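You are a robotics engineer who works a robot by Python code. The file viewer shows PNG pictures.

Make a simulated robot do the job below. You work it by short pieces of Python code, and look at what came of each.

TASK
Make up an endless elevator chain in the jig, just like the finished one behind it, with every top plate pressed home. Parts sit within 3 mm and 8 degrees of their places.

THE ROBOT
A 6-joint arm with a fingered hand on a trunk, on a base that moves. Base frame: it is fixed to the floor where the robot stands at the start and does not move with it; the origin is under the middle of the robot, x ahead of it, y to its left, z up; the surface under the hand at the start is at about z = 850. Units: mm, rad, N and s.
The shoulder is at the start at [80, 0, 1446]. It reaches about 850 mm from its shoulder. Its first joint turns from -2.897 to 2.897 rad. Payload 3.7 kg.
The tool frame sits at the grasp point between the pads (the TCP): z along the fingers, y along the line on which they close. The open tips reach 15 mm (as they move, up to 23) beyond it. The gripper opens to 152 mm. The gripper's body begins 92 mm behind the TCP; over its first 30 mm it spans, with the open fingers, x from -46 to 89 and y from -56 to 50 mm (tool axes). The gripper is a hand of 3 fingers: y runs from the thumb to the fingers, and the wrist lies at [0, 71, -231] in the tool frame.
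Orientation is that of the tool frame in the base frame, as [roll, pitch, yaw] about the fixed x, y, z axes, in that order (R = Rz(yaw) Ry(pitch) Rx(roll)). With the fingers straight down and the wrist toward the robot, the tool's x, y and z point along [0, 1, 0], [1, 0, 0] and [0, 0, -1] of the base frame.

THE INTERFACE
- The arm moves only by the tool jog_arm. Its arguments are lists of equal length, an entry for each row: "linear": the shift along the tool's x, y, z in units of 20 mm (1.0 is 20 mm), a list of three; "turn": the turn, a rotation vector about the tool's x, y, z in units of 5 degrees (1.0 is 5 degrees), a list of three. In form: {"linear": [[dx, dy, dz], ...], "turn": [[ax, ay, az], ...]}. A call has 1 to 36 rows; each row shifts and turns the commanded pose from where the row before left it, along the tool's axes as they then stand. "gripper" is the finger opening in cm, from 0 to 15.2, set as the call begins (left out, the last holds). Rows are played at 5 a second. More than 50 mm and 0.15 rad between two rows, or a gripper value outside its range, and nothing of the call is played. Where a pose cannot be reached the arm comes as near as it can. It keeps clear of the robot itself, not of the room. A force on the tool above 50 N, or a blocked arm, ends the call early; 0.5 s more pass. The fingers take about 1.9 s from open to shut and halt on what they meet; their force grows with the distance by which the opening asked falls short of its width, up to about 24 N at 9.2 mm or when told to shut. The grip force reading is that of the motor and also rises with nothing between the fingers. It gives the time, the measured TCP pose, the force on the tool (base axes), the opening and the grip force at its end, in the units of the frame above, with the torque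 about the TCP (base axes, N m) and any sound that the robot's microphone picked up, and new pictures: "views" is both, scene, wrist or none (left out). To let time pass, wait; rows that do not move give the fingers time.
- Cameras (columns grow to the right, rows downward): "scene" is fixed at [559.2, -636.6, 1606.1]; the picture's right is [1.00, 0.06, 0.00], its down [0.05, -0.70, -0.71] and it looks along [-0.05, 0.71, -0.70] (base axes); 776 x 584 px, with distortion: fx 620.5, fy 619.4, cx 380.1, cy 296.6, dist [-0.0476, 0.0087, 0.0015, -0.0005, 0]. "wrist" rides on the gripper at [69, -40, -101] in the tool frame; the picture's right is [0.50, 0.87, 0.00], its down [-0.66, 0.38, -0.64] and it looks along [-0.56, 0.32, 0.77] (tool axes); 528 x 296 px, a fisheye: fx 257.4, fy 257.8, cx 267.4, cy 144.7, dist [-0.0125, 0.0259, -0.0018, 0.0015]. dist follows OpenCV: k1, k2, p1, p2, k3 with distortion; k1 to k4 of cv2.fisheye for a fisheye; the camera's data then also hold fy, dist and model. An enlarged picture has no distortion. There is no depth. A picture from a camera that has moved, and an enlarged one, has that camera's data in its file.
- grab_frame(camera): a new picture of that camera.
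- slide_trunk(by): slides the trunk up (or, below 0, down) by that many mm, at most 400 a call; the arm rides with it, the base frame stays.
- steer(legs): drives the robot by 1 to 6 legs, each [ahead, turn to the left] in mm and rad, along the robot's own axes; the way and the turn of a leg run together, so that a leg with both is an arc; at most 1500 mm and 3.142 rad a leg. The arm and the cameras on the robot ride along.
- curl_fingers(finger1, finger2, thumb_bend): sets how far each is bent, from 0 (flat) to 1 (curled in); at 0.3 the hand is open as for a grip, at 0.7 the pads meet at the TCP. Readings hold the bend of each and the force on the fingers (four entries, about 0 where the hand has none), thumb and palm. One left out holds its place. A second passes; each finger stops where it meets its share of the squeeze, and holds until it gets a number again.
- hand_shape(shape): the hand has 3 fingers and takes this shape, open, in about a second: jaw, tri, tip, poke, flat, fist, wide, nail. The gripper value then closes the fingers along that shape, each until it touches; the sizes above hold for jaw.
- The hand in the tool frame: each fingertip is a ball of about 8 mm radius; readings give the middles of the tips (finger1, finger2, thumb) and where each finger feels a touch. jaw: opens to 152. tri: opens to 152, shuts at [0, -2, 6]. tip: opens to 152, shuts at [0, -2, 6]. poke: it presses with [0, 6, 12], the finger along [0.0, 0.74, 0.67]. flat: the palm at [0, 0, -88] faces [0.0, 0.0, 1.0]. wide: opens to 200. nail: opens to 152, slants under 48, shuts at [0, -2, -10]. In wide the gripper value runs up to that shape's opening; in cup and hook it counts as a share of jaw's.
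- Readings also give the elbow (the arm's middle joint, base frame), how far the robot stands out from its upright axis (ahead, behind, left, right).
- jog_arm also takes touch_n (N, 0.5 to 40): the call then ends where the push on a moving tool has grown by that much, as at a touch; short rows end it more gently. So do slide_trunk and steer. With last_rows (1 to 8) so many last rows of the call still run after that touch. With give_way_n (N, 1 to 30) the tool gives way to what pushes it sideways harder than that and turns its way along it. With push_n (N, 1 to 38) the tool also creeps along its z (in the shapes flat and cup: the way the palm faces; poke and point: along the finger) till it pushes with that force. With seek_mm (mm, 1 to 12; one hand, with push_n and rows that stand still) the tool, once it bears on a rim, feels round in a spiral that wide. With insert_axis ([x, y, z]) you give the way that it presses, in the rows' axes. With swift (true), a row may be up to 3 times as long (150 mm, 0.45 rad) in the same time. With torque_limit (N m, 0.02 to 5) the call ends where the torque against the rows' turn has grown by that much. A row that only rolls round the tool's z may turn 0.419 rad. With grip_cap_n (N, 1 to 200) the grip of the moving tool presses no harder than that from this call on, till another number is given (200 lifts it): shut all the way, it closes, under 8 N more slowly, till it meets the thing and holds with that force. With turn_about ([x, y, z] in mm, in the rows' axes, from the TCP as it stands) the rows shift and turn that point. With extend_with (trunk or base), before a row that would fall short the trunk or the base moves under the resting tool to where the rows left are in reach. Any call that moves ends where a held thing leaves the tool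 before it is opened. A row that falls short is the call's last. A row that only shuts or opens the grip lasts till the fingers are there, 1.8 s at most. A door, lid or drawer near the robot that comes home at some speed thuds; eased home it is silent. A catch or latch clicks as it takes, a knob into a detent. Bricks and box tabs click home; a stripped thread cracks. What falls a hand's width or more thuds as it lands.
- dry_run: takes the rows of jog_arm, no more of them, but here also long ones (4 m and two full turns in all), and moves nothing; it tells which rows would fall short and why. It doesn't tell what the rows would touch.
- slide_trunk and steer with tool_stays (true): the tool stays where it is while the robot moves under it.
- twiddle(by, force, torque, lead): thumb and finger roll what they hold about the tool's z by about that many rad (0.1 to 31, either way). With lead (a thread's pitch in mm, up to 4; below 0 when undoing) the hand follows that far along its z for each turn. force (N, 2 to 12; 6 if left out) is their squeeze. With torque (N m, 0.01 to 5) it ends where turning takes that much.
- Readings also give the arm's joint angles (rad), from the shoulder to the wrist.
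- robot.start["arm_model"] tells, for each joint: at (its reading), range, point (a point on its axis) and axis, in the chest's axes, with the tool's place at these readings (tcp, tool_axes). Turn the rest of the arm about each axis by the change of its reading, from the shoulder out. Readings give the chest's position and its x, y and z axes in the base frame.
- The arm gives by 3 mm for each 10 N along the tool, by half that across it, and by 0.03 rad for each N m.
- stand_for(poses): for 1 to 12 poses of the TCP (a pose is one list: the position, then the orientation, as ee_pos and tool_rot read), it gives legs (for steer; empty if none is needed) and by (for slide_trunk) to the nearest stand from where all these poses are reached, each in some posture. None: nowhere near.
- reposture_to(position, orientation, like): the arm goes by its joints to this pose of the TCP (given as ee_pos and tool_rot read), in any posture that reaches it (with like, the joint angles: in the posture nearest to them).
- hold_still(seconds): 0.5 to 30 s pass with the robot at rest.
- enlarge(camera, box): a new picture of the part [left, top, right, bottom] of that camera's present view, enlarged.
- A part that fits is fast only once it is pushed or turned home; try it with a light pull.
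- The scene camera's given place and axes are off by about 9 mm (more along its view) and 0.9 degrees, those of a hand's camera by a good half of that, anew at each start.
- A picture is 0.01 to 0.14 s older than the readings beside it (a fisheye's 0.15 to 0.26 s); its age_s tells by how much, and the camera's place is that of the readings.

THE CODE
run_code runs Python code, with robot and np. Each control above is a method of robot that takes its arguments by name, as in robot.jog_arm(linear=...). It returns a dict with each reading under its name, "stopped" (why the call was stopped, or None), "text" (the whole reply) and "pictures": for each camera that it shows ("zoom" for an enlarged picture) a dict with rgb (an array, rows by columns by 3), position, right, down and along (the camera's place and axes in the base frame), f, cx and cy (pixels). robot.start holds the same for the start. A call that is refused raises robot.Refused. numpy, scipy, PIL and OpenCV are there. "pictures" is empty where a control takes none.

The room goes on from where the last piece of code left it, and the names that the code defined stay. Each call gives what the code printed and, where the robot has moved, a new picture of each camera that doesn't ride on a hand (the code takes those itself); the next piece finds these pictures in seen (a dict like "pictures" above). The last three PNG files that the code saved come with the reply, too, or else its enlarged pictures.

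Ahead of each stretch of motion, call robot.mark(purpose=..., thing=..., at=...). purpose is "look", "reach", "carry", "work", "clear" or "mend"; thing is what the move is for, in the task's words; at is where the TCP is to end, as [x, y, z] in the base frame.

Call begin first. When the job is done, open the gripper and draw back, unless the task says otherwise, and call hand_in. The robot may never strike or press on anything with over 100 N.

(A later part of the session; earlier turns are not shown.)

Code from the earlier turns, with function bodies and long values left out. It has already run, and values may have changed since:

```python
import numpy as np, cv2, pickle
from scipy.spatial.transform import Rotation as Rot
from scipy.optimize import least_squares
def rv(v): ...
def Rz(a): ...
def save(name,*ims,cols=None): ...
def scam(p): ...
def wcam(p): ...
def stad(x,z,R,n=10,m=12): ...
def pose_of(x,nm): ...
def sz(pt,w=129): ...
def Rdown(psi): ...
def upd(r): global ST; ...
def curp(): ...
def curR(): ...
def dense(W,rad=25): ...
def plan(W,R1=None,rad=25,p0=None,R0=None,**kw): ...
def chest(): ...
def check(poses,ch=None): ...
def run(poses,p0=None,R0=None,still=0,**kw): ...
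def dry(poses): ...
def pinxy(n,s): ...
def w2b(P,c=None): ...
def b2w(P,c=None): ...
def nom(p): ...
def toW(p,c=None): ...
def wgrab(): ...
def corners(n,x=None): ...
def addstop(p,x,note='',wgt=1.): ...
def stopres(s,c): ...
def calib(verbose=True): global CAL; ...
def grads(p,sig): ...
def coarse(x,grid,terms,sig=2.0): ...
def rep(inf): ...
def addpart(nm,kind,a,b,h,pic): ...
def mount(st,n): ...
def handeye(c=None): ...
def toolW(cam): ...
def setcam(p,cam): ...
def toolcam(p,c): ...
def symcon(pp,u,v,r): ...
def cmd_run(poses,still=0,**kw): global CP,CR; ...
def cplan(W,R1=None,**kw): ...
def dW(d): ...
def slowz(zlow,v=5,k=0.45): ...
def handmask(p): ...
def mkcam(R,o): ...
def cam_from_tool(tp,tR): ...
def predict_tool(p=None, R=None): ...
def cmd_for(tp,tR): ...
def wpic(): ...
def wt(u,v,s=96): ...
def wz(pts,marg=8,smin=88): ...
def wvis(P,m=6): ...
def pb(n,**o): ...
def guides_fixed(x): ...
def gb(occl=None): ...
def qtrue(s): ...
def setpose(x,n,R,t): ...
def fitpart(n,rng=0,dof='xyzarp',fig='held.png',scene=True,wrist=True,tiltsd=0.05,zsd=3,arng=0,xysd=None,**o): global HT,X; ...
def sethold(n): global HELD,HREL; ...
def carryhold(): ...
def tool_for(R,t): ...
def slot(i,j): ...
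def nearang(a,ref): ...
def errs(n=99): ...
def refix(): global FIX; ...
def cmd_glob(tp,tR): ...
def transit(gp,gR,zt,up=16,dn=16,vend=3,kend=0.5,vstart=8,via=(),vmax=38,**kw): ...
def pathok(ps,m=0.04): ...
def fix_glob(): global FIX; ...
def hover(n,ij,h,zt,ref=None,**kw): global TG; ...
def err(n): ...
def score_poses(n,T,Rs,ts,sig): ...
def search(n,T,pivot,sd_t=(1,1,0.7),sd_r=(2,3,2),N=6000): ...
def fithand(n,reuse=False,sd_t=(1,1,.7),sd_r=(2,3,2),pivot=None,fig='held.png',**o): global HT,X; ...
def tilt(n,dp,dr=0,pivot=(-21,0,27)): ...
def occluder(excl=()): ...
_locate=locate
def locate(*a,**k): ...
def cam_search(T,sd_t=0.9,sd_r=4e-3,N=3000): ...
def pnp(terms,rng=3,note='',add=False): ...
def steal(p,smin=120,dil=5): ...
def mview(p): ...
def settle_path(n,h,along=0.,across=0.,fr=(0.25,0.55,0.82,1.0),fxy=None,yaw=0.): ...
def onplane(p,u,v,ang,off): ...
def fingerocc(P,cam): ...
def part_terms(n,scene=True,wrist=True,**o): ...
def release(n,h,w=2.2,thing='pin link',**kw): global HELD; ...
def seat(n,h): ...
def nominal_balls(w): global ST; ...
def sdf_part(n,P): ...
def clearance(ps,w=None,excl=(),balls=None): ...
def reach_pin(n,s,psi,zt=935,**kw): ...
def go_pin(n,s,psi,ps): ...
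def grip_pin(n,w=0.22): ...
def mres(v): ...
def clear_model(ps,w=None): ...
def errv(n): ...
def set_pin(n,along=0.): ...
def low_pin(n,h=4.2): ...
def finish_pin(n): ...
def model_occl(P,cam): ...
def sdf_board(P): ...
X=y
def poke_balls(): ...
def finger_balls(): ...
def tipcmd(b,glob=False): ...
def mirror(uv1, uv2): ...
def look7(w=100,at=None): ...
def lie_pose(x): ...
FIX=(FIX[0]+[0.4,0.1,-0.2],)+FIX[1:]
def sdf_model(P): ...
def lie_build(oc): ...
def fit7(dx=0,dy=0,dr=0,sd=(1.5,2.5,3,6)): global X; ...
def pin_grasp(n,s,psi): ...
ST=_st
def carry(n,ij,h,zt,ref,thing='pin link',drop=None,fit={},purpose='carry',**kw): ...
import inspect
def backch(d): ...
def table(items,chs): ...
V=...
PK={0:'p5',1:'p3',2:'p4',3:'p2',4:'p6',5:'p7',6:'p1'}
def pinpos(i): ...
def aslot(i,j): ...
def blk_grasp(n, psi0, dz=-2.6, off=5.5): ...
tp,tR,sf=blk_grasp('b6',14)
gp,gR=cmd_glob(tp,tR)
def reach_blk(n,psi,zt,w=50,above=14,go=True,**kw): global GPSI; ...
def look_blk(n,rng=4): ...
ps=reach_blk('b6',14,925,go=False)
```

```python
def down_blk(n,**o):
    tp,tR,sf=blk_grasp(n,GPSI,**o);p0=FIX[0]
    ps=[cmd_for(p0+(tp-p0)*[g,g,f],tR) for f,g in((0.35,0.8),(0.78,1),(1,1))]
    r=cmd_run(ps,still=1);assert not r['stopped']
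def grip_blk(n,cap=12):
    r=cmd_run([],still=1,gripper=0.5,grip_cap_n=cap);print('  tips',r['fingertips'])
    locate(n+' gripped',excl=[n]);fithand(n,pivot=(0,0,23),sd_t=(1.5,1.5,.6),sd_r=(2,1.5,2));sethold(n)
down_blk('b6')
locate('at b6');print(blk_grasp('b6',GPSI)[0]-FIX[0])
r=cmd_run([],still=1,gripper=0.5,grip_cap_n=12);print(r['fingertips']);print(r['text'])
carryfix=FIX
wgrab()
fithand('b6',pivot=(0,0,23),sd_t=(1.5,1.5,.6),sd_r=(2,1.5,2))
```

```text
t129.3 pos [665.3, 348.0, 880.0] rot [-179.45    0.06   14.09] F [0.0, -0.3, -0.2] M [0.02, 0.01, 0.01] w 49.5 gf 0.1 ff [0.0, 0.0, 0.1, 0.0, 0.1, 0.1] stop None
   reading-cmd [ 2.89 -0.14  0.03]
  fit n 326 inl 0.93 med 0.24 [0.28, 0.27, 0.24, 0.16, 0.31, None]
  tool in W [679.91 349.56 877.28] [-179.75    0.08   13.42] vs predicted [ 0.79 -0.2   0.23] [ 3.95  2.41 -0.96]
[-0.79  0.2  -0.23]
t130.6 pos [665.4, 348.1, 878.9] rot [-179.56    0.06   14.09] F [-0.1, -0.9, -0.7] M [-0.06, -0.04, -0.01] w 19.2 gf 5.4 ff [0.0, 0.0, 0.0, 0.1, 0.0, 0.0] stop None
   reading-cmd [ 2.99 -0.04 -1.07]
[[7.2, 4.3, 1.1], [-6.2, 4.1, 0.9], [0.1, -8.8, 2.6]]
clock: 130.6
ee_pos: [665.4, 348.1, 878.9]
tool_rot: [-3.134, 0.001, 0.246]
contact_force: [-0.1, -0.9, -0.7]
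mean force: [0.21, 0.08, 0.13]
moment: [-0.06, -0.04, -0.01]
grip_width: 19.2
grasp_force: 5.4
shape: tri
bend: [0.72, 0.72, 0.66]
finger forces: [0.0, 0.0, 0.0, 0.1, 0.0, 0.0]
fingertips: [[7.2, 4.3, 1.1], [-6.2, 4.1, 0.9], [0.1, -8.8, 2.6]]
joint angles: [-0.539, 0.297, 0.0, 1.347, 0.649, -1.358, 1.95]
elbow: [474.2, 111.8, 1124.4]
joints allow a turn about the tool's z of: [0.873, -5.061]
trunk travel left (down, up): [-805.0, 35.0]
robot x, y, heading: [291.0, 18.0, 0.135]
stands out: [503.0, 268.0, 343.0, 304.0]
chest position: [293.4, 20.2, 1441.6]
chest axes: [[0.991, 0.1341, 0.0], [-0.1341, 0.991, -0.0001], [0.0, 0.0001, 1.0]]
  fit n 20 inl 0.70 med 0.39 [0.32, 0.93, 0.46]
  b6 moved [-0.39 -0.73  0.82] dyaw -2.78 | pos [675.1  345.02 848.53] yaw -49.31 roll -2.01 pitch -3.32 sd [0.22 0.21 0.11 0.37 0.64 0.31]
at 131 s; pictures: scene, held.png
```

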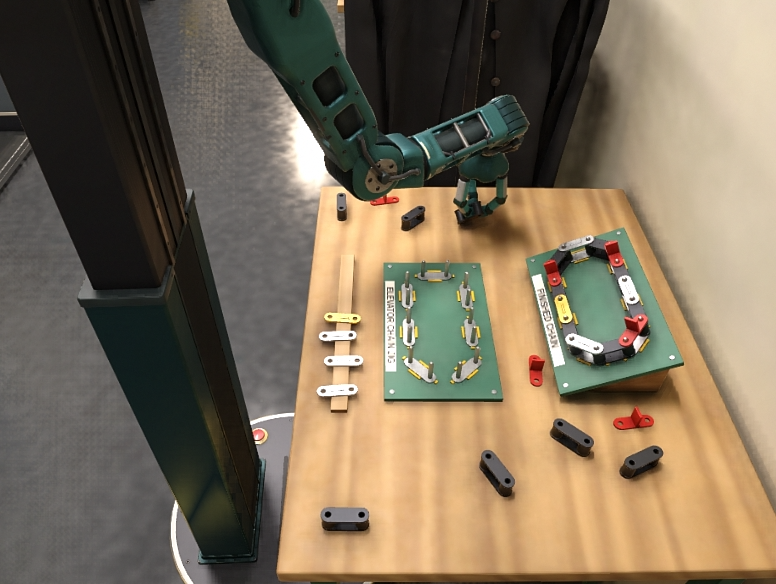

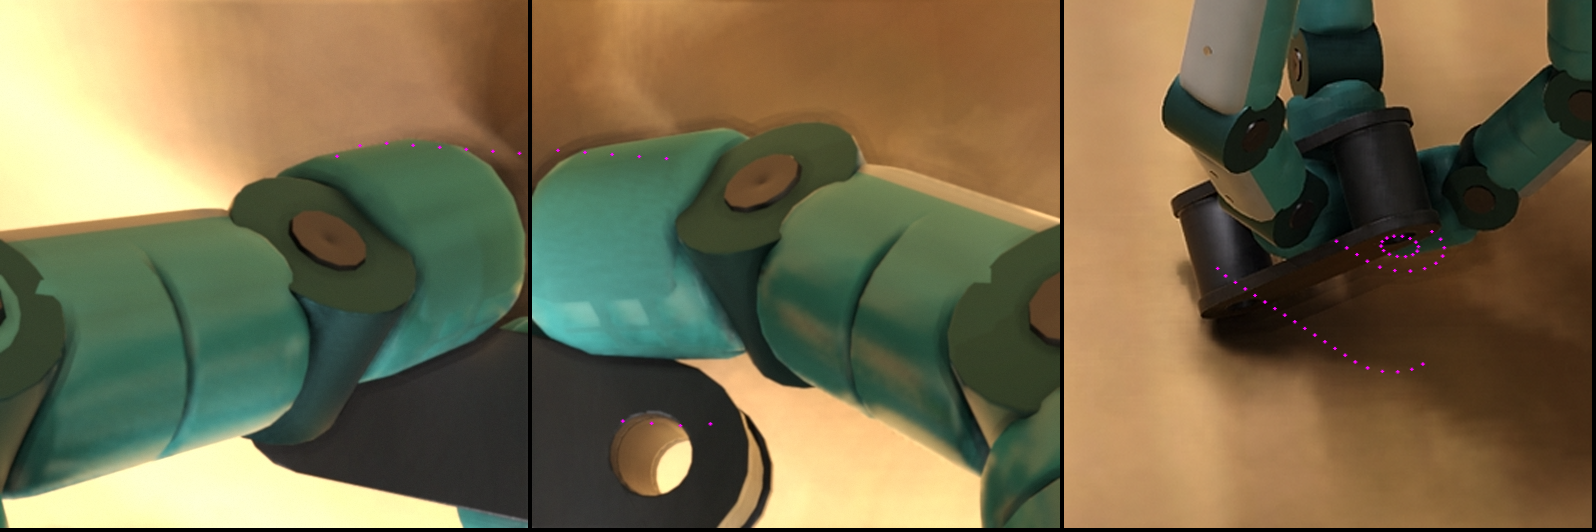

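```python
g=robot.grab_frame(camera='wrist')['pictures']['wrist']
z=sz(np.array([672,335,875.]),97)
w1=robot.enlarge(camera='wrist',box=[130,110,400,290])['pictures']['zoom']
save('a.png',cv2.resize(g['rgb'],None,fx=2,fy=2,interpolation=cv2.INTER_CUBIC),z['rgb'],w1['rgb'])
r=upd(robot.hold_still(seconds=0.5));print(ST['text'])
```

```text
clock: 131.1
ee_pos: [665.5, 348.2, 879.0]
tool_rot: [-3.134, 0.001, 0.246]
contact_force: [0.5, -0.2, 0.9]
mean force: [0.21, -0.35, -0.05]
moment: [0.04, -0.01, 0.06]
grip_width: 6.8
grasp_force: 5.6
shape: tri
bend: [0.67, 0.68, 0.68]
finger forces: [0.2, 1.0, 0.0, 0.0, 0.6, 0.0]
fingertips: [[10.4, 6.9, 6.2], [-10.1, 6.1, 6.5], [-0.1, -12.1, 6.5]]
touch: [-, [-14.3, 5.2, -4.1], [-6.9, -7.2, 4.8]]
joint angles: [-0.539, 0.297, 0.0, 1.347, 0.649, -1.358, 1.95]
elbow: [477.5, 112.0, 1124.9]
trunk travel left (down, up): [-805.0, 35.0]
robot x, y, heading: [291.0, 18.0, 0.135]
stands out: [503.0, 268.0, 344.0, 304.0]
chest position: [293.5, 20.2, 1441.6]
chest axes: [[0.991, 0.1341, -0.0001], [-0.1341, 0.991, -0.0001], [0.0001, 0.0001, 1.0]]
at 131 s; pictures: scene
```

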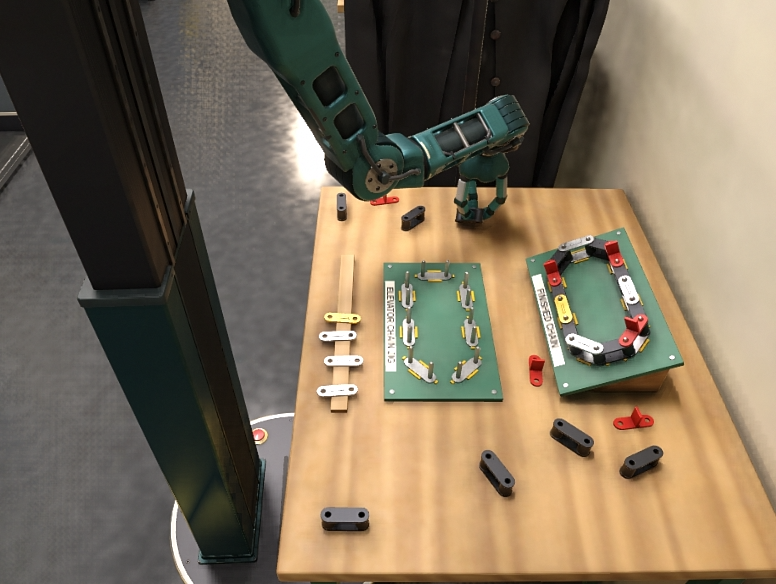

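View /workdir/runs/start0/a.png

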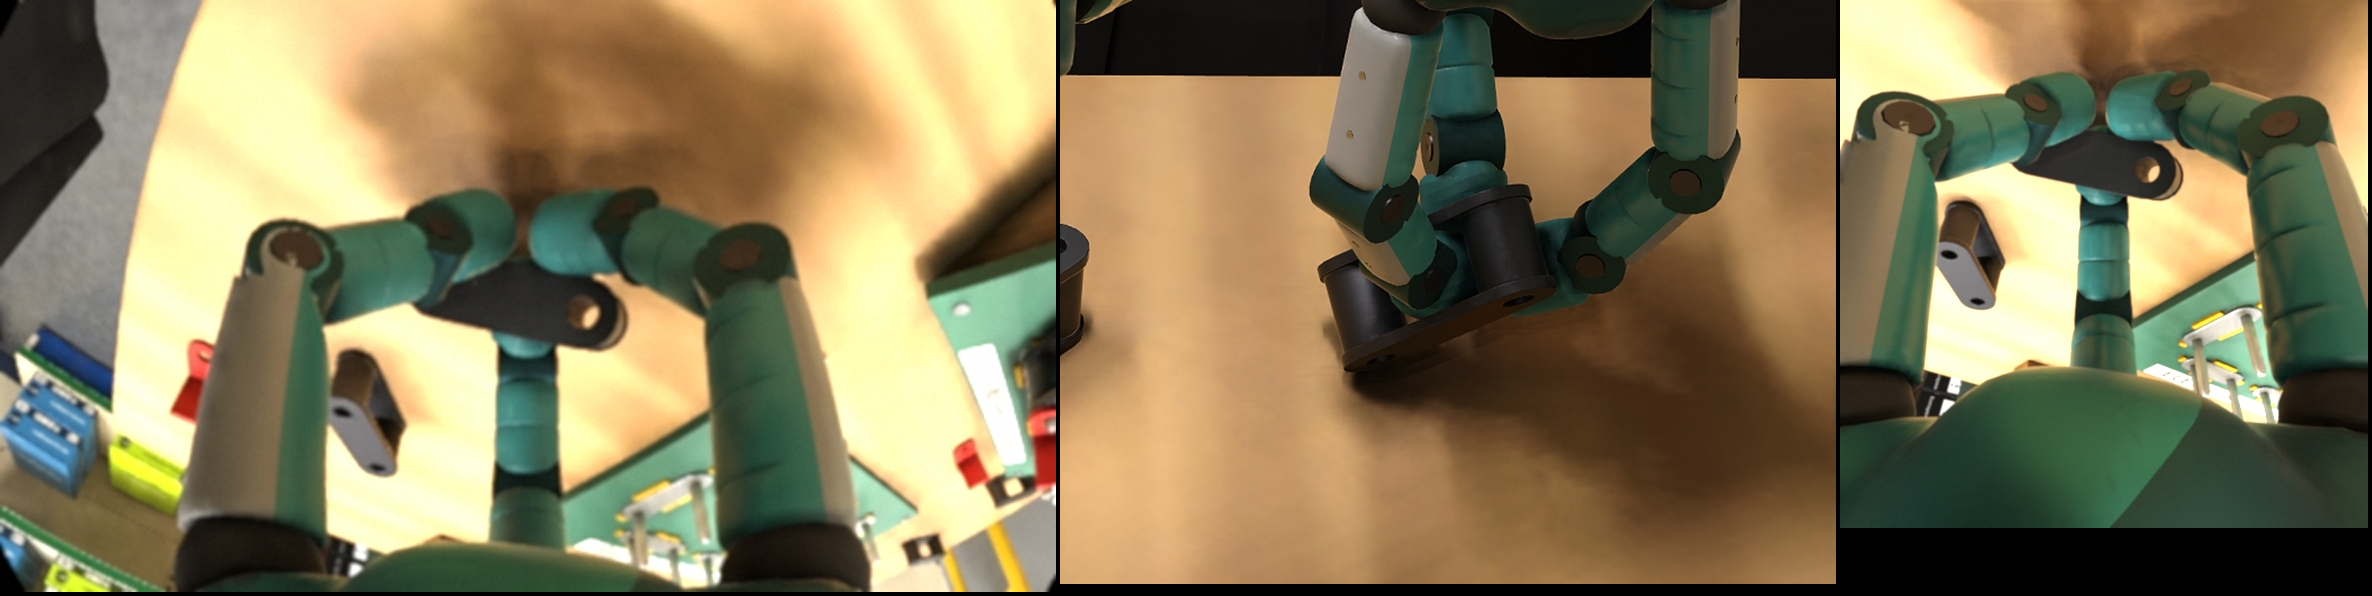

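```python
g=robot.grab_frame(camera='wrist')['pictures']['wrist']
z=sz(np.array([672,335,875.]),97)
w1=robot.enlarge(camera='wrist',box=[130,110,400,290])['pictures']['zoom']
save('b.png',cv2.resize(g['rgb'],None,fx=2,fy=2,interpolation=cv2.INTER_CUBIC),z['rgb'],w1['rgb'])
```

```text
at 131 s; pictures: none, as the robot has not moved
```

View /workdir/runs/start0/b.png

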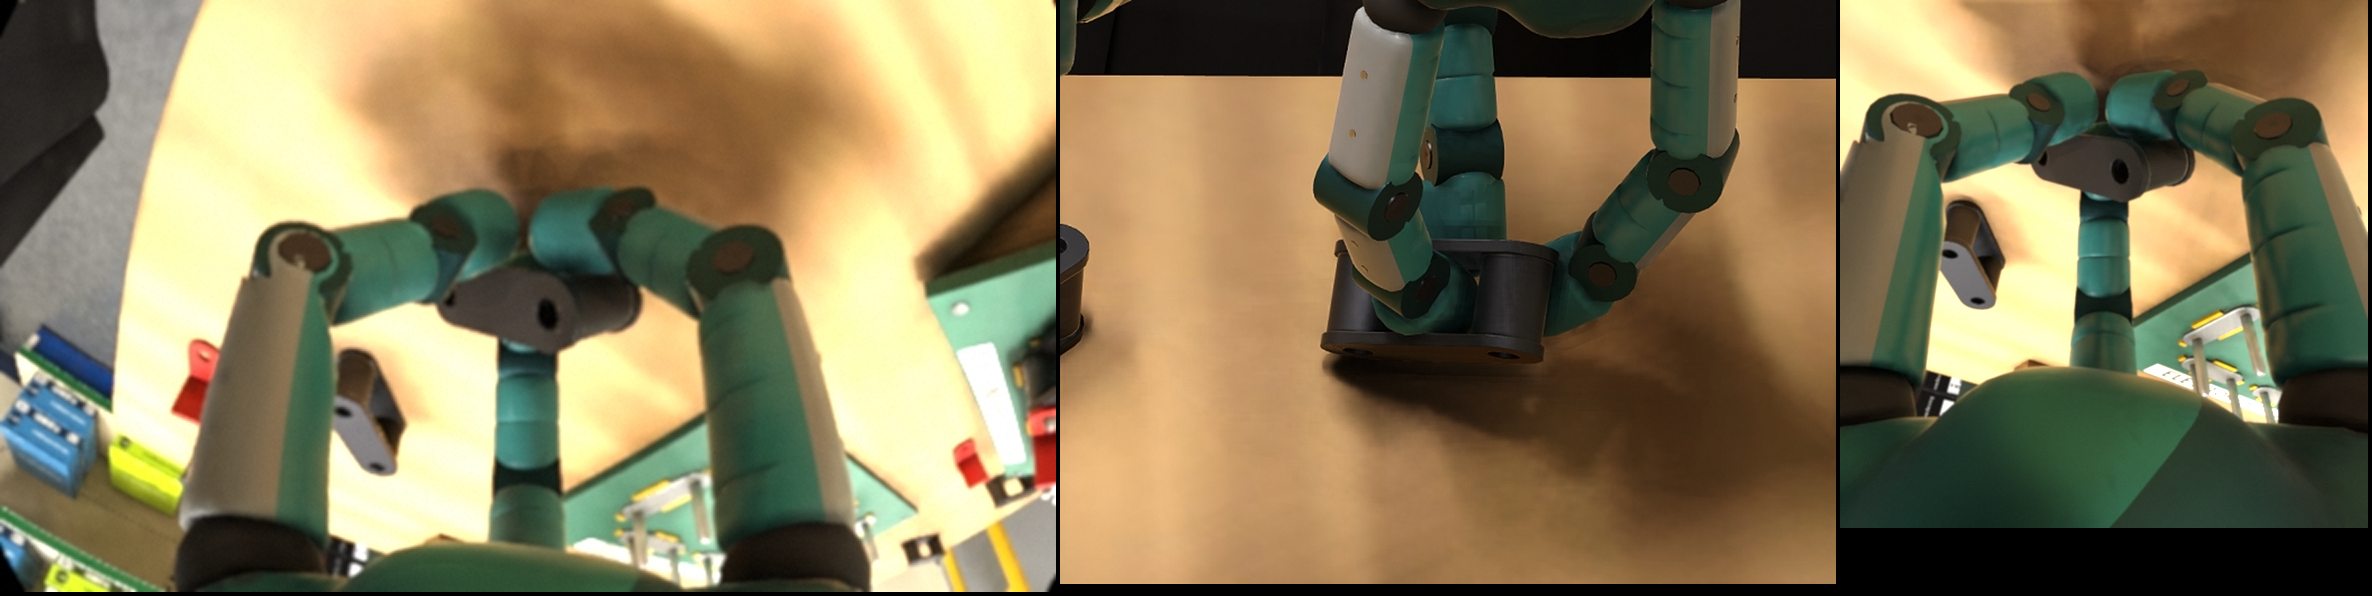

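```python
locate('mend',excl=['b6'],add=False,maxd=300)
s=sz(np.array([672,335,868.]),100);p=wt(268,152,130)
save('b.png',s['rgb'],p['rgb'])
print(FIX[0])
```

```text
fit n 224 inl 0.90 med 0.20 [0.15, 0.32, 0.73, None, None, 0.19]
  tool in W [680.39 349.34 877.39] [-179.6    -0.01   13.26] vs predicted [ 0.48 -0.22  0.11] [ 2.85 -0.94 -2.83]
[680.39 349.34 877.39]
at 131 s; pictures: b.png
```

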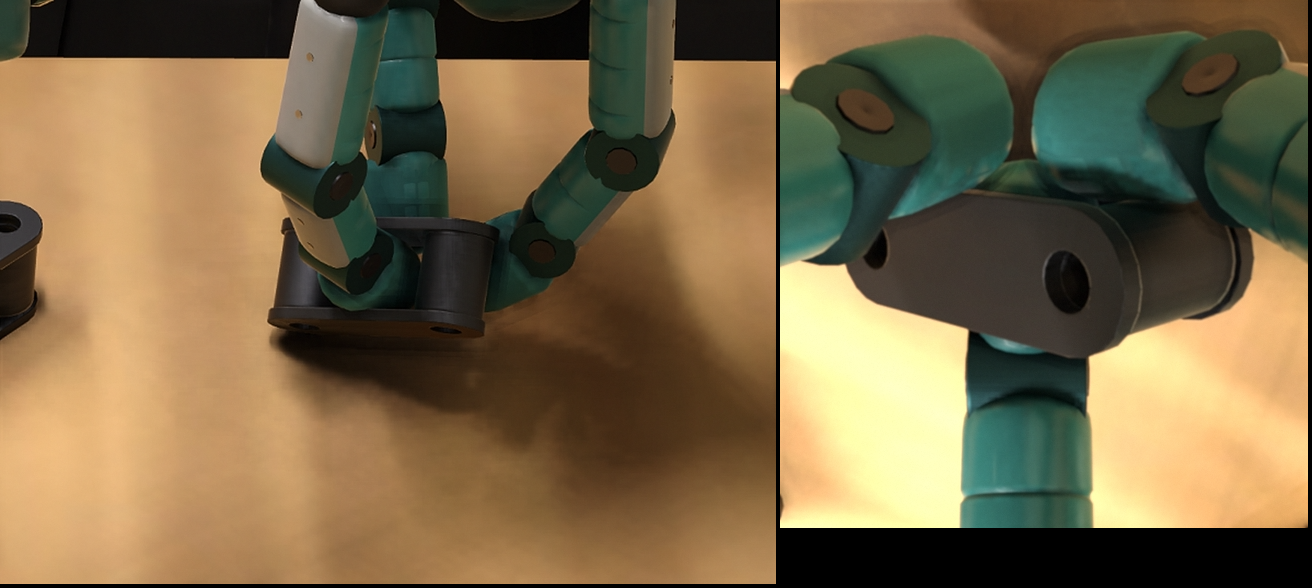

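View /workdir/runs/start0/b.png

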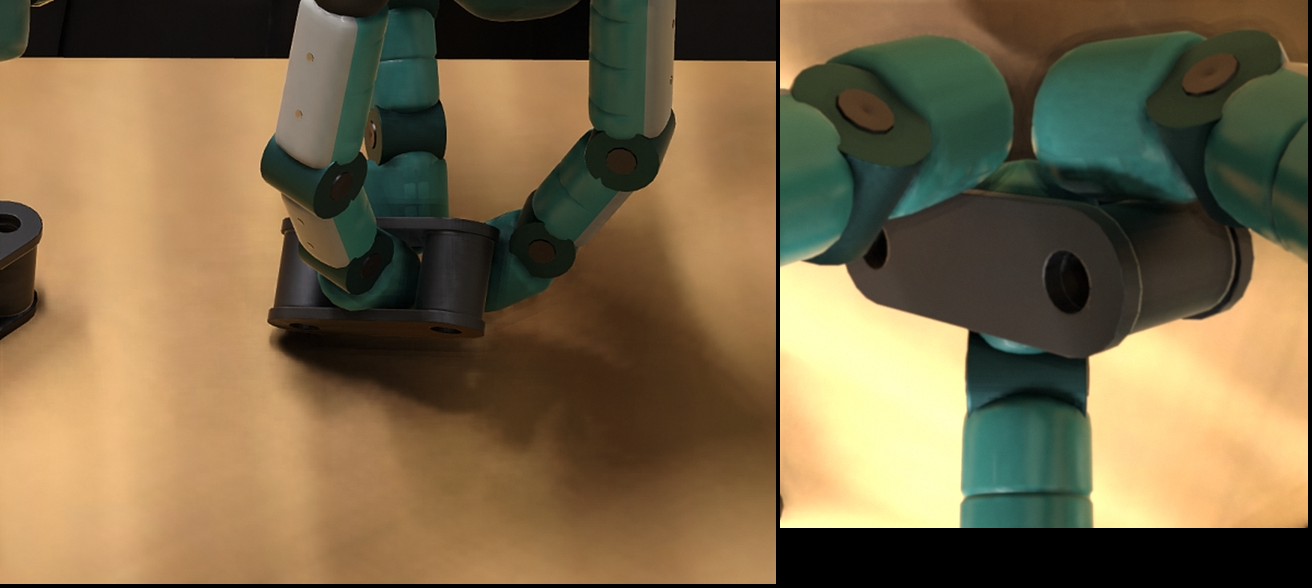

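```python
def clickfit(s,p,S,Wp,R0,t0):
    cs=scam(s)(X);cw=wcam(p)(X)
    def res(v):
        R=rv(v[:3])@R0;t=t0+v[3:]
        return np.r_[(cs.proj(np.array([a for a,b in S])@R.T+t)-[b for a,b in S]).ravel(),(cw.proj(np.array([a for a,b in Wp])@R.T+t)-[b for a,b in Wp]).ravel()*0.5]
    o=least_squares(res,np.zeros(6));print(np.round(o.fun,1));return rv(o.x[:3])@R0,t0+o.x[3:]
h=X['P']/2
R,t=clickfit(s,p,[((-h,0,0),(304,327)),((h,0,0),(446,329))],[((-h,0,26.1),(873-780,247)),((h,0,26.1),(1067-780,282))],Rz(np.radians(-20))@rv([-0.9,0,0]),np.array([672,335,865.]))
setpose(X,'b6',R,t)
def blkinfo(n='b6'):
    R,t=pose_of(X,n);print('  pose',t,'ypr',np.degrees(Rot.from_matrix(R).as_euler('ZYX')),'up',R[:,2])
    o=stad(X,0,9.5,20,20)[0] if False else np.array([[sx*h+9.5*np.cos(a),9.5*np.sin(a),z] for sx in(-1,1) for a in np.linspace(0,2*np.pi,36) for z in(0,26.1)])
    Pw=o@R.T+t;i=np.argmin(Pw[:,2]);print('  lowest',Pw[i]-[0,0,X['tz']],o[i],'centre',t+R@[0,0,13]-[0,0,X['tz']])
    for k,f in enumerate(ST['fingertips']): w=FIX[0]+FIX[1]@f;print('   tip',k,np.round(w-[0,0,X['tz']],1),'in block',np.round(R.T@(w-t),1))
    return R,t
R,t=blkinfo()
def wire(pic,cam,R,t):
    im=pic['rgb'].copy()
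    for z in(0,3,23.1,26.1):
        a=np.linspace(-np.pi/2,np.pi/2,12);o=np.r_[np.c_[h+9.5*np.cos(a),9.5*np.sin(a)],np.c_[-h-9.5*np.cos(a),-9.5*np.sin(a)]];o=np.c_[o,np.full(len(o),z)]
        cv2.polylines(im,[np.round(cam.proj(o@R.T+t)).astype(np.int32)],True,(255,0,255) if z<10 else (255,255,0),1)
    return im
save('b.png',wire(s,scam(s)(X),R,t),wire(p,wcam(p)(X),R,t))
```

```text
[ 2.3  2.6 -4.1 -2.9 -4.2  0.8  5.6 -1.8]
  pose [669.99 347.67 847.71] ypr [-31.18 -23.15  38.63] up [-0.59 -0.38  0.72]
  lowest [647.91 353.79 -14.85] [-26.1   -7.93   0.  ] centre [662.37 342.8    9.3 ]
   tip 0 [692.1 345.   23.4] in block [27.8 15.7  4.9]
   tip 1 [671.9 341.1  23.1] in block [13.7  8.5 17.9]
   tip 2 [677.5 361.1  23.2] in block [ 8.7 25.5  7.3]
at 131 s; pictures: b.png
```

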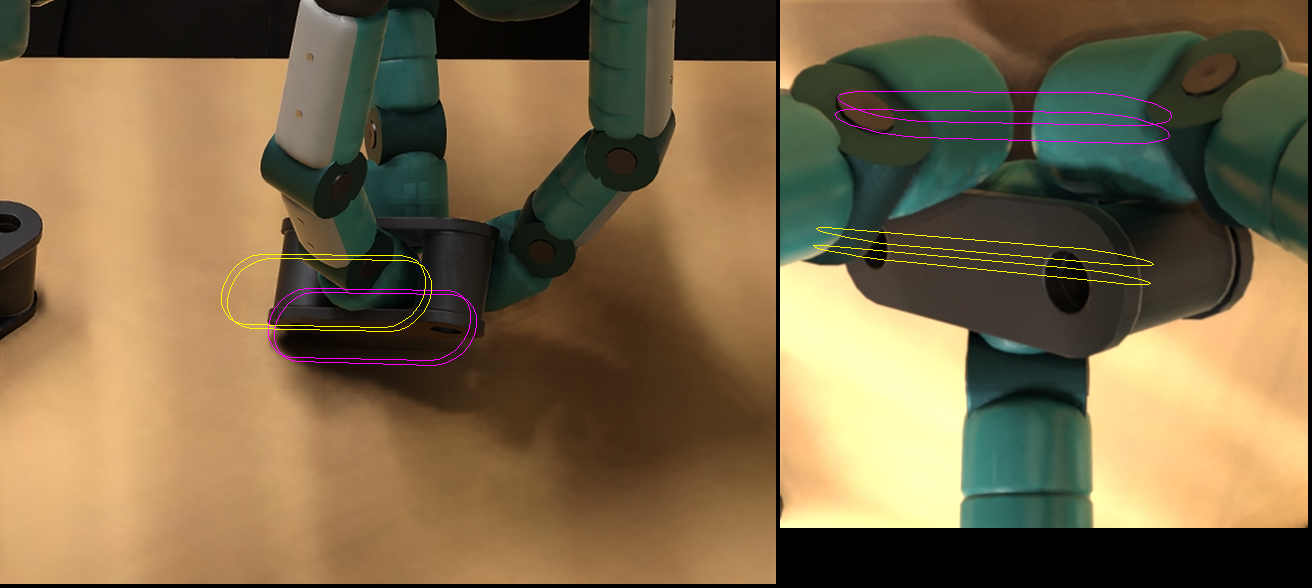

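```python
R,t=clickfit(s,p,[((-h,0,0),(304,327)),((h,0,0),(446,329)),((h+9.5,0,24.6),(499,232)),((-h-9.5,0,24.6),(283,229))],[((-h,0,26.1),(873-780,247)),((h,0,26.1),(1067-780,282)),((h+9.5,0,0),(1252-780,262))],Rz(np.radians(-15))@rv([-0.9,-0.3,0]),np.array([668,330,865.]))
setpose(X,'b6',R,t)
fithand('b6',pivot=(0,0,13),sd_t=(1,1,1),sd_r=(3,2,2),fig='c.png')
R,t=blkinfo()
save('b.png',wire(s,scam(s)(X),R,t),wire(p,wcam(p)(X),R,t))
```

```text
[ -1.2  -0.3  -1.9  -5.  -13.9  -7.9  -3.9   2.2  -3.5  -2.   24.8  -7.7  -0.6  -3.6]
  fit n 58 inl 0.72 med 0.31 [0.99, 0.36, 0.27]
  b6 moved [0.13 0.02 0.11] dyaw -1.79 | pos [667.67 328.19 863.61] yaw -39.79 roll -36.05 pitch -24.31 sd [0.11 0.09 0.06 0.18 0.21 0.13]
  pose [667.67 328.19 863.61] ypr [-31.86 -22.63 -38.18] up [0.07 0.68 0.73]
  lowest [652.1  345.21   1.3 ] [-26.1    7.93   0.  ] centre [668.57 337.09  25.3 ]
   tip 0 [692.1 345.   23.4] in block [13.8 19.9 18.7]
   tip 1 [671.9 341.1  23.1] in block [-0.2  5.5 14.4]
   tip 2 [677.5 361.1  23.2] in block [-5.5 19.7 28.6]
at 131 s; pictures: c.png, b.png
```

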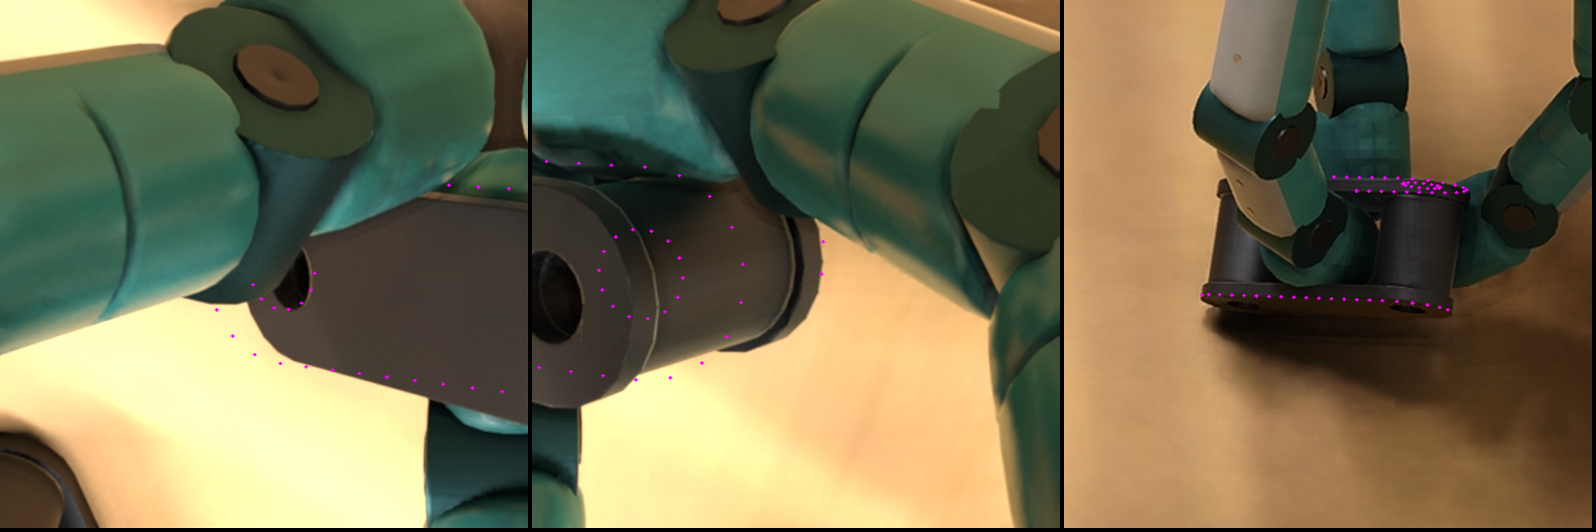

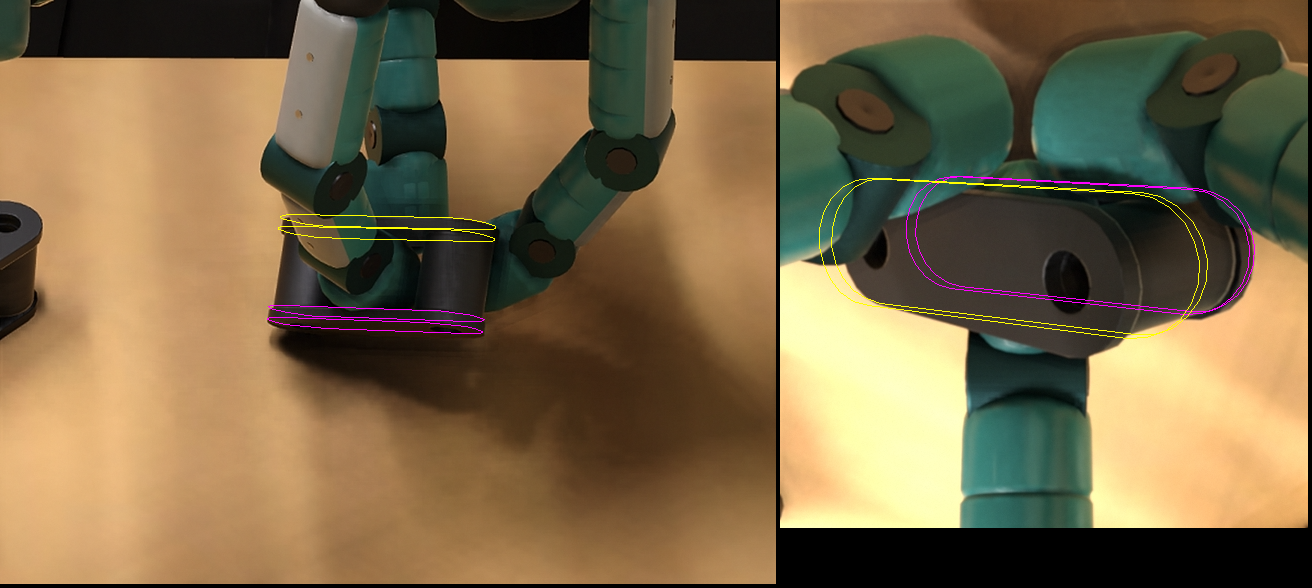

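```python
r=upd(robot.hold_still(seconds=1.0));print(ST['fingertips'],ST['finger forces'],ST.get('touch'),ST['mean force'])
locate('mend',excl=['b6'],add=False,maxd=300)
s=sz(np.array([672,335,868.]),100);p=wt(268,152,130)
save('b.png',s['rgb'],p['rgb'])
```

```text
[[6.4, 4.3, 4.4], [-7.9, 3.6, 5.5], [0.0, -10.1, 4.6]] [0.1, 0.0, 0.0, 0.0, 1.5, 0.1] [None, None, [-4.1, -6.6, 3.2]] [-0.01, -0.08, -0.07]
  fit n 210 inl 0.89 med 0.20 [0.14, 0.41, 0.16, None, None, 0.19]
  tool in W [680.34 349.38 877.16] [-179.57   -0.06   13.25] vs predicted [-0.05  0.04 -0.22] [ 0.77 -0.66 -0.17]
at 132 s; pictures: scene, b.png
```

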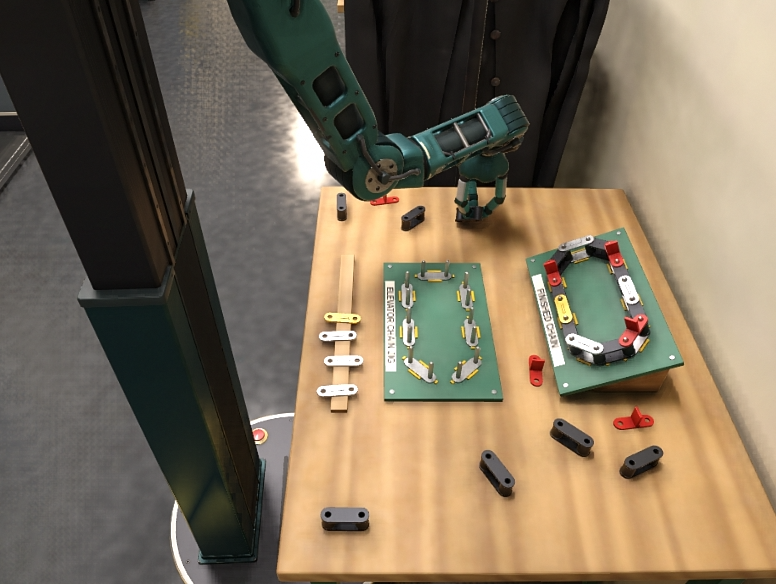

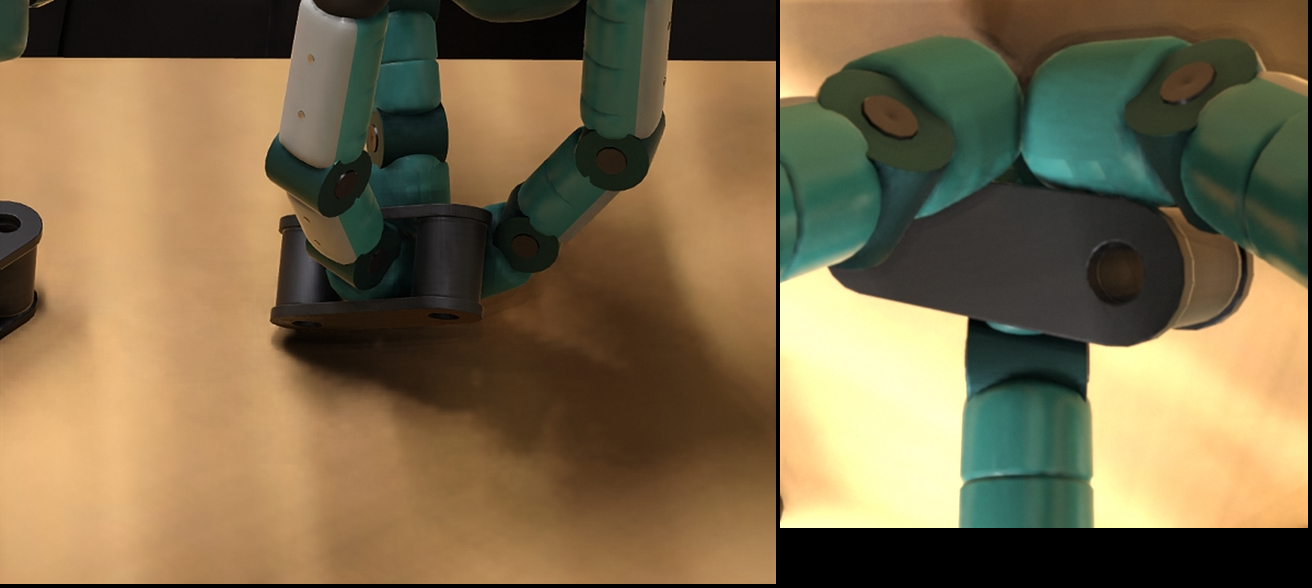

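```python
R,t=clickfit(s,p,[((-h,0,0),(306,324)),((h,0,0),(443,317)),((h+9.5,0,24.6),(491,214)),((-h-9.5,0,24.6),(280,222))],[((h,0,26.1),(1115-780,272)),((h+9.5,0,26.1),(1180-780,282)),((-h-9.5,0,26.1),(826-780,250)),((h+9.5,0,0),(1250-780,265))],R,t)
setpose(X,'b6',R,t)
fithand('b6',pivot=(0,0,13),sd_t=(1,1,1),sd_r=(3,2,2),fig='c.png')
R,t=blkinfo()
save('b.png',wire(s,scam(s)(X),R,t),wire(p,wcam(p)(X),R,t))
```

```text
[-2.2 -3.3  3.5 -1.6 -3.4  1.2 -0.4  4.   0.5  1.   2.6 -1.  -4.3 -1.1  2.4 -0.1]
  fit n 49 inl 0.59 med 0.66 [1.4, 0.32, 0.6]
  b6 moved [ 2.16  1.71 -0.47] dyaw -3.31 | pos [669.87 329.72 865.47] yaw -40.61 roll -36.18 pitch -27.18 sd [0.3  0.22 0.15 0.5  0.52 0.36]
  pose [669.87 329.72 865.47] ypr [-31.57 -25.25 -38.89] up [0.05 0.71 0.7 ]
  lowest [654.8  346.23   2.09] [-26.1    7.93   0.  ] centre [670.47 338.93  26.88]
   tip 0 [687.5 346.7  25. ] in block [ 8.7 16.  18. ]
   tip 1 [673.5 344.1  23.9] in block [-1.4  6.3 14.7]
   tip 2 [678.  359.2  24.9] in block [-4.6 16.5 26.3]
at 132 s; pictures: c.png, b.png
```

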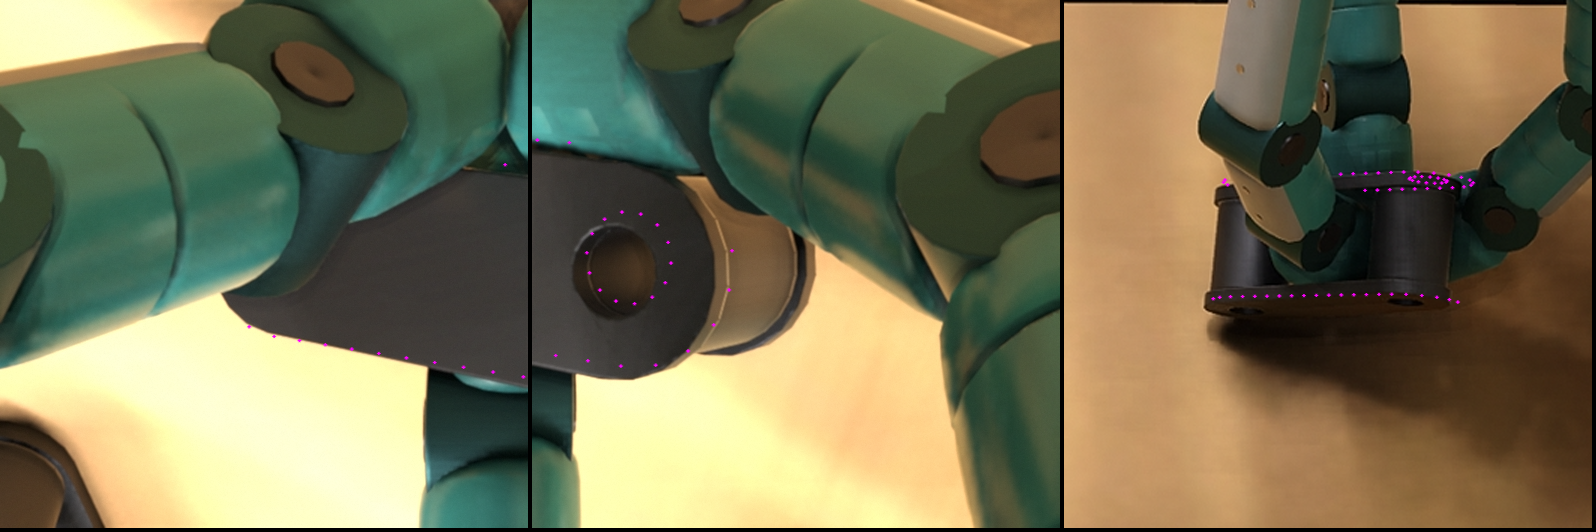

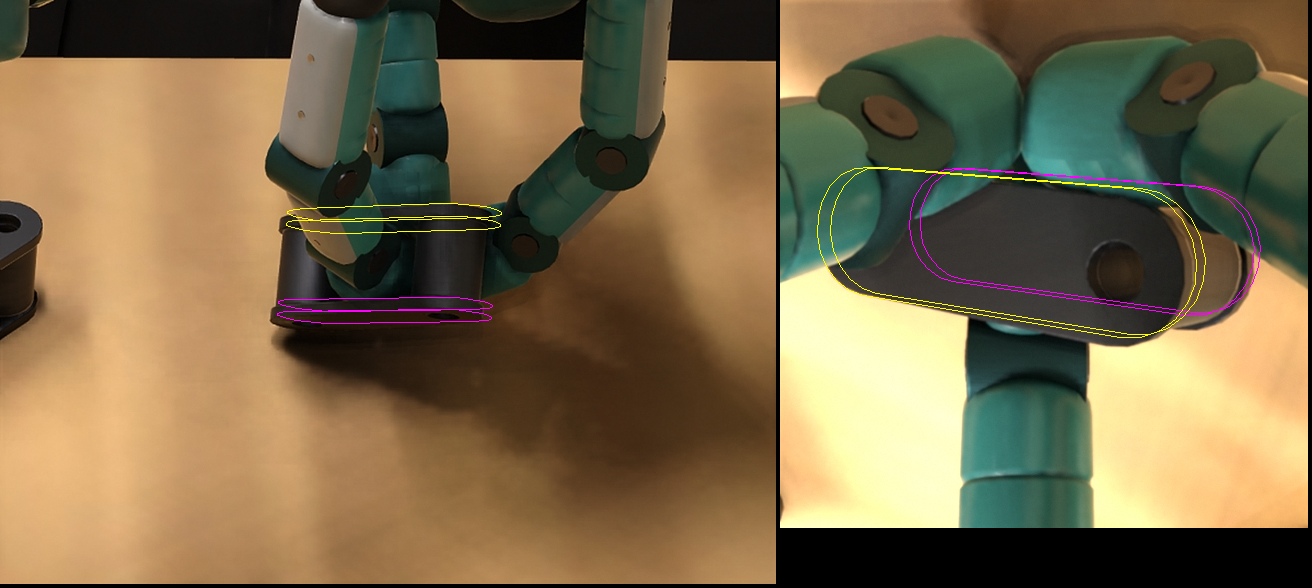

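```python
U=np.array([np.cos(np.radians(-136.7)),np.sin(np.radians(-136.7)),0])
tp0,tR0=FIX[0].copy(),FIX[1].copy()
ps=[cmd_for(tp0+[0,0,-dz],tR0) for dz in(3,6,8.5,10.3)]
robot.mark(purpose='mend',thing='block link',at=ps[-1][0].tolist())
r=cmd_run(ps,still=2,touch_n=5);print(ST['fingertips'],ST.get('touch'))
def lookb():
    global s,p
    locate('mend',excl=['b6'],add=False,maxd=300)
    s=sz(np.array([668,333,860.]),100);p=wt(268,152,130)
    for k,f in enumerate(ST['fingertips']): print('   tip',k,np.round(FIX[0]+FIX[1]@f-[0,0,X['tz']],1))
    save('b.png',s['rgb'],p['rgb'])
lookb()
```

```text
t133.7 pos [664.7, 348.5, 870.9] rot [-179.45    0.06   14.09] F [0.6, 0.6, 0.2] M [0.01, -0.01, 0.0] w 4.3 gf 0.2 ff [0.0, 0.1, 0.0, 0.0, 0.0, 0.1] stop stopped in row 6: the held thing left the tool; the commanded pose is now the measured one
   TEXT: ["joints allow a turn about the tool's z of: [0.873, -5.061]", 'trunk travel left (down, up): [-802.0, 38.0]', 'stopped in row 6: the held thing left the tool; the commanded pose is now the measured one']
   reading-cmd [0. 0. 0.]
[[8.7, 4.7, 5.7], [-9.2, 4.9, 6.1], [0.1, -10.9, 6.2]] None
  fit n 177 inl 0.84 med 0.19 [None, 0.11, 0.11, 0.55, 0.08, None]
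  tool in W [680.71 349.59 867.72] [-179.53   -0.15   13.12] vs predicted [-1.95 -0.12 -0.29] [ 1.06 -1.48 -2.22]
   tip 0 [690.3 347.   14.3]
   tip 1 [672.9 342.8  13.8]
   tip 2 [678.3 360.3  13.9]
at 134 s; pictures: scene, b.png
```

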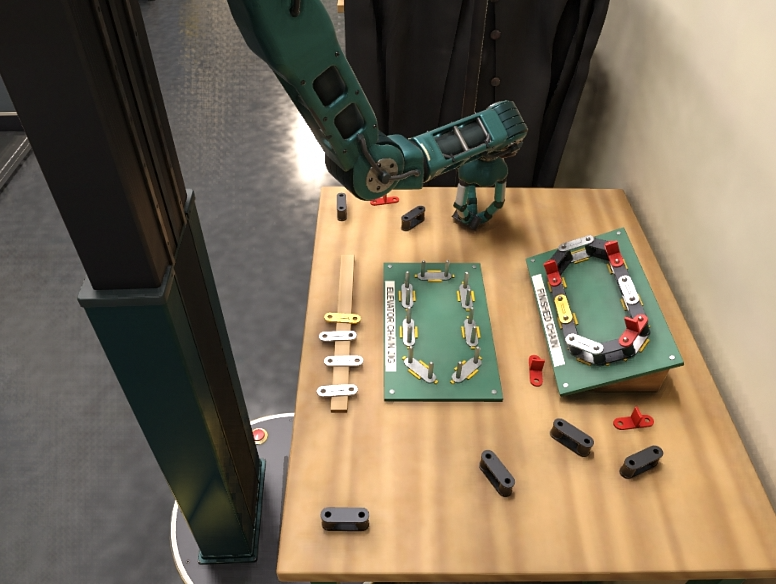

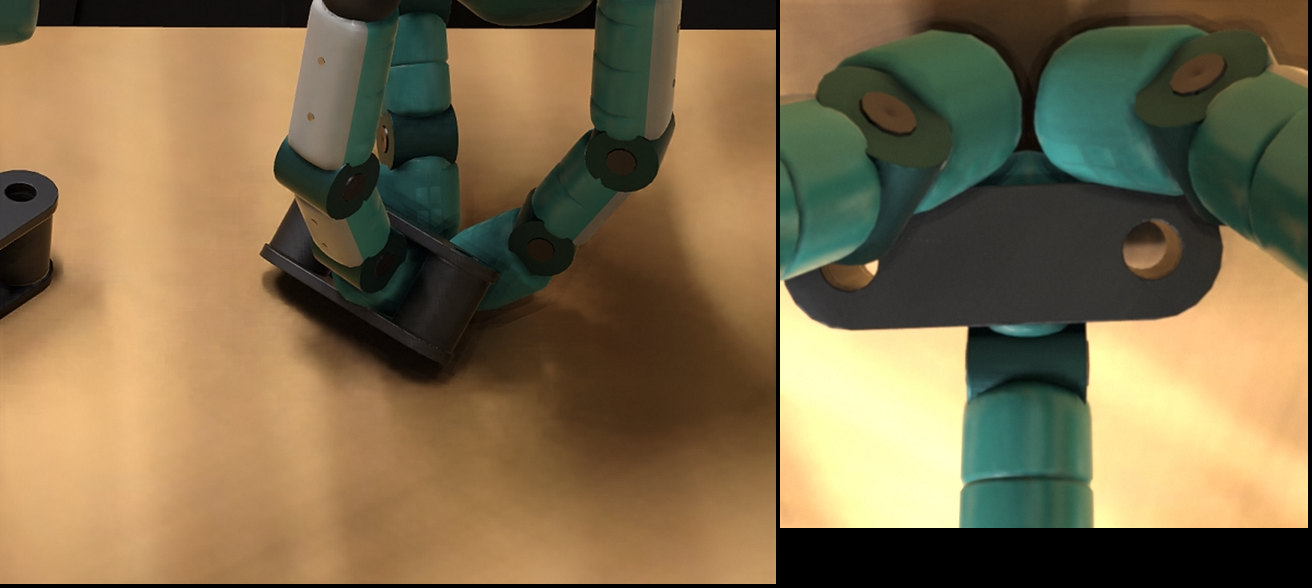

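```python
CR=curR();locate('mend',excl=['b6'],add=False,maxd=300)
s=sz(np.array([668,333,860.]),100);p=wt(268,152,130)
R,t=clickfit(s,p,[((-h-9.5,0,0),(262,254)),((h+9.5,0,0),(448,372)),((h+9.5,0,26),(500,274))],[((h,0,26.1),(1152-780,248)),((-h,0,26.1),(849-780,262)),((h+9.5,0,26.1),(1221-780,250)),((-h-9.5,0,26.1),(786-780,272))],Rz(np.radians(-45))@rv([-0.7,0,0]),np.array([668,335,853.]))
setpose(X,'b6',R,t);R,t=blkinfo()
save('b.png',wire(s,scam(s)(X),R,t),wire(p,wcam(p)(X),R,t))
```

```text
fit n 177 inl 0.83 med 0.18 [None, 0.14, 0.11, 0.45, None, None]
  tool in W [680.8  349.67 867.91] [-179.51   -0.21   13.11] vs predicted [0.09 0.08 0.2 ] [-4.66 -3.88  2.36]
[ 2.8  1.9 -2.1 -4.7 -2.4  1.6  0.3  0.1  1.8  2.5  0.4 -3.1 -0.3 -0.4]
  pose [660.15 333.81 853.49] ypr [-42.47   0.8  -37.6 ] up [0.42 0.44 0.79]
  lowest [680.24 325.61  -0.33] [20.44  9.49  0.  ] centre [665.61 339.56  16.04]
   tip 0 [690.4 347.1  14.5] in block [13.2 18.5 25.5]
   tip 1 [673.  342.9  14. ] in block [ 3.2  7.1 15.9]
   tip 2 [678.4 360.4  14.1] in block [-4.6 20.3 26. ]
at 134 s; pictures: b.png
```

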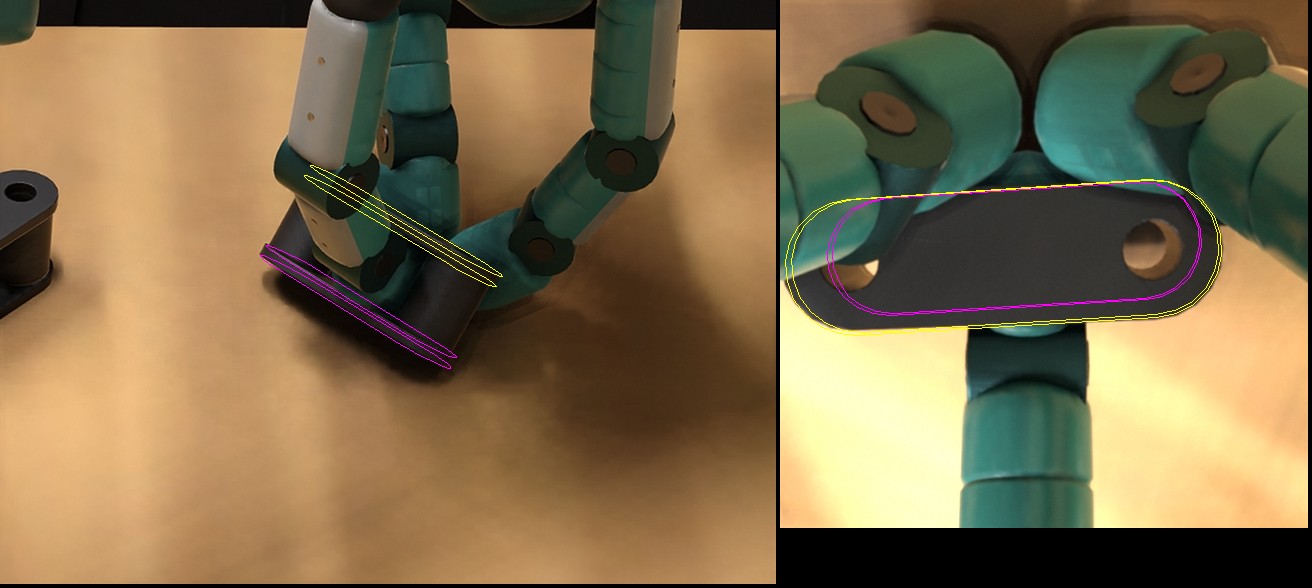

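```python
tp0=FIX[0].copy();tR0=FIX[1].copy()
r=cmd_run([cmd_for(tp0+U*0.5+[0,0,1.6],tR0),cmd_for(tp0+U*1.5+[0,0,3.2],tR0)],still=1,gripper=1.8);print(ST['fingertips'],ST.get('touch'))
lookb()
```

```text
t134.5 pos [664.5, 347.1, 872.3] rot [-179.45    0.06   14.09] F [-0.4, -0.4, -0.6] M [0.01, 0.01, -0.02] w 17.4 gf 0.0 ff [0.1, 0.0, 0.0, 0.0, 0.1, 0.0] stop None
   reading-cmd [ 0.86 -0.36 -1.77]
[[15.7, 9.3, 6.2], [-15.5, 8.4, 6.4], [-0.1, -16.8, 6.3]] None
  fit n 194 inl 0.86 med 0.18 [None, 0.12, 0.13, 0.52, None, None]
  tool in W [679.55 348.83 870.15] [-179.57   -0.13   13.18] vs predicted [-0.16  0.19 -0.96] [-1.36  1.18  1.15]
   tip 0 [697.  343.4  16.2]
   tip 1 [666.4 337.2  15.9]
   tip 2 [675.6 365.2  16.2]
at 135 s; pictures: scene, b.png
```

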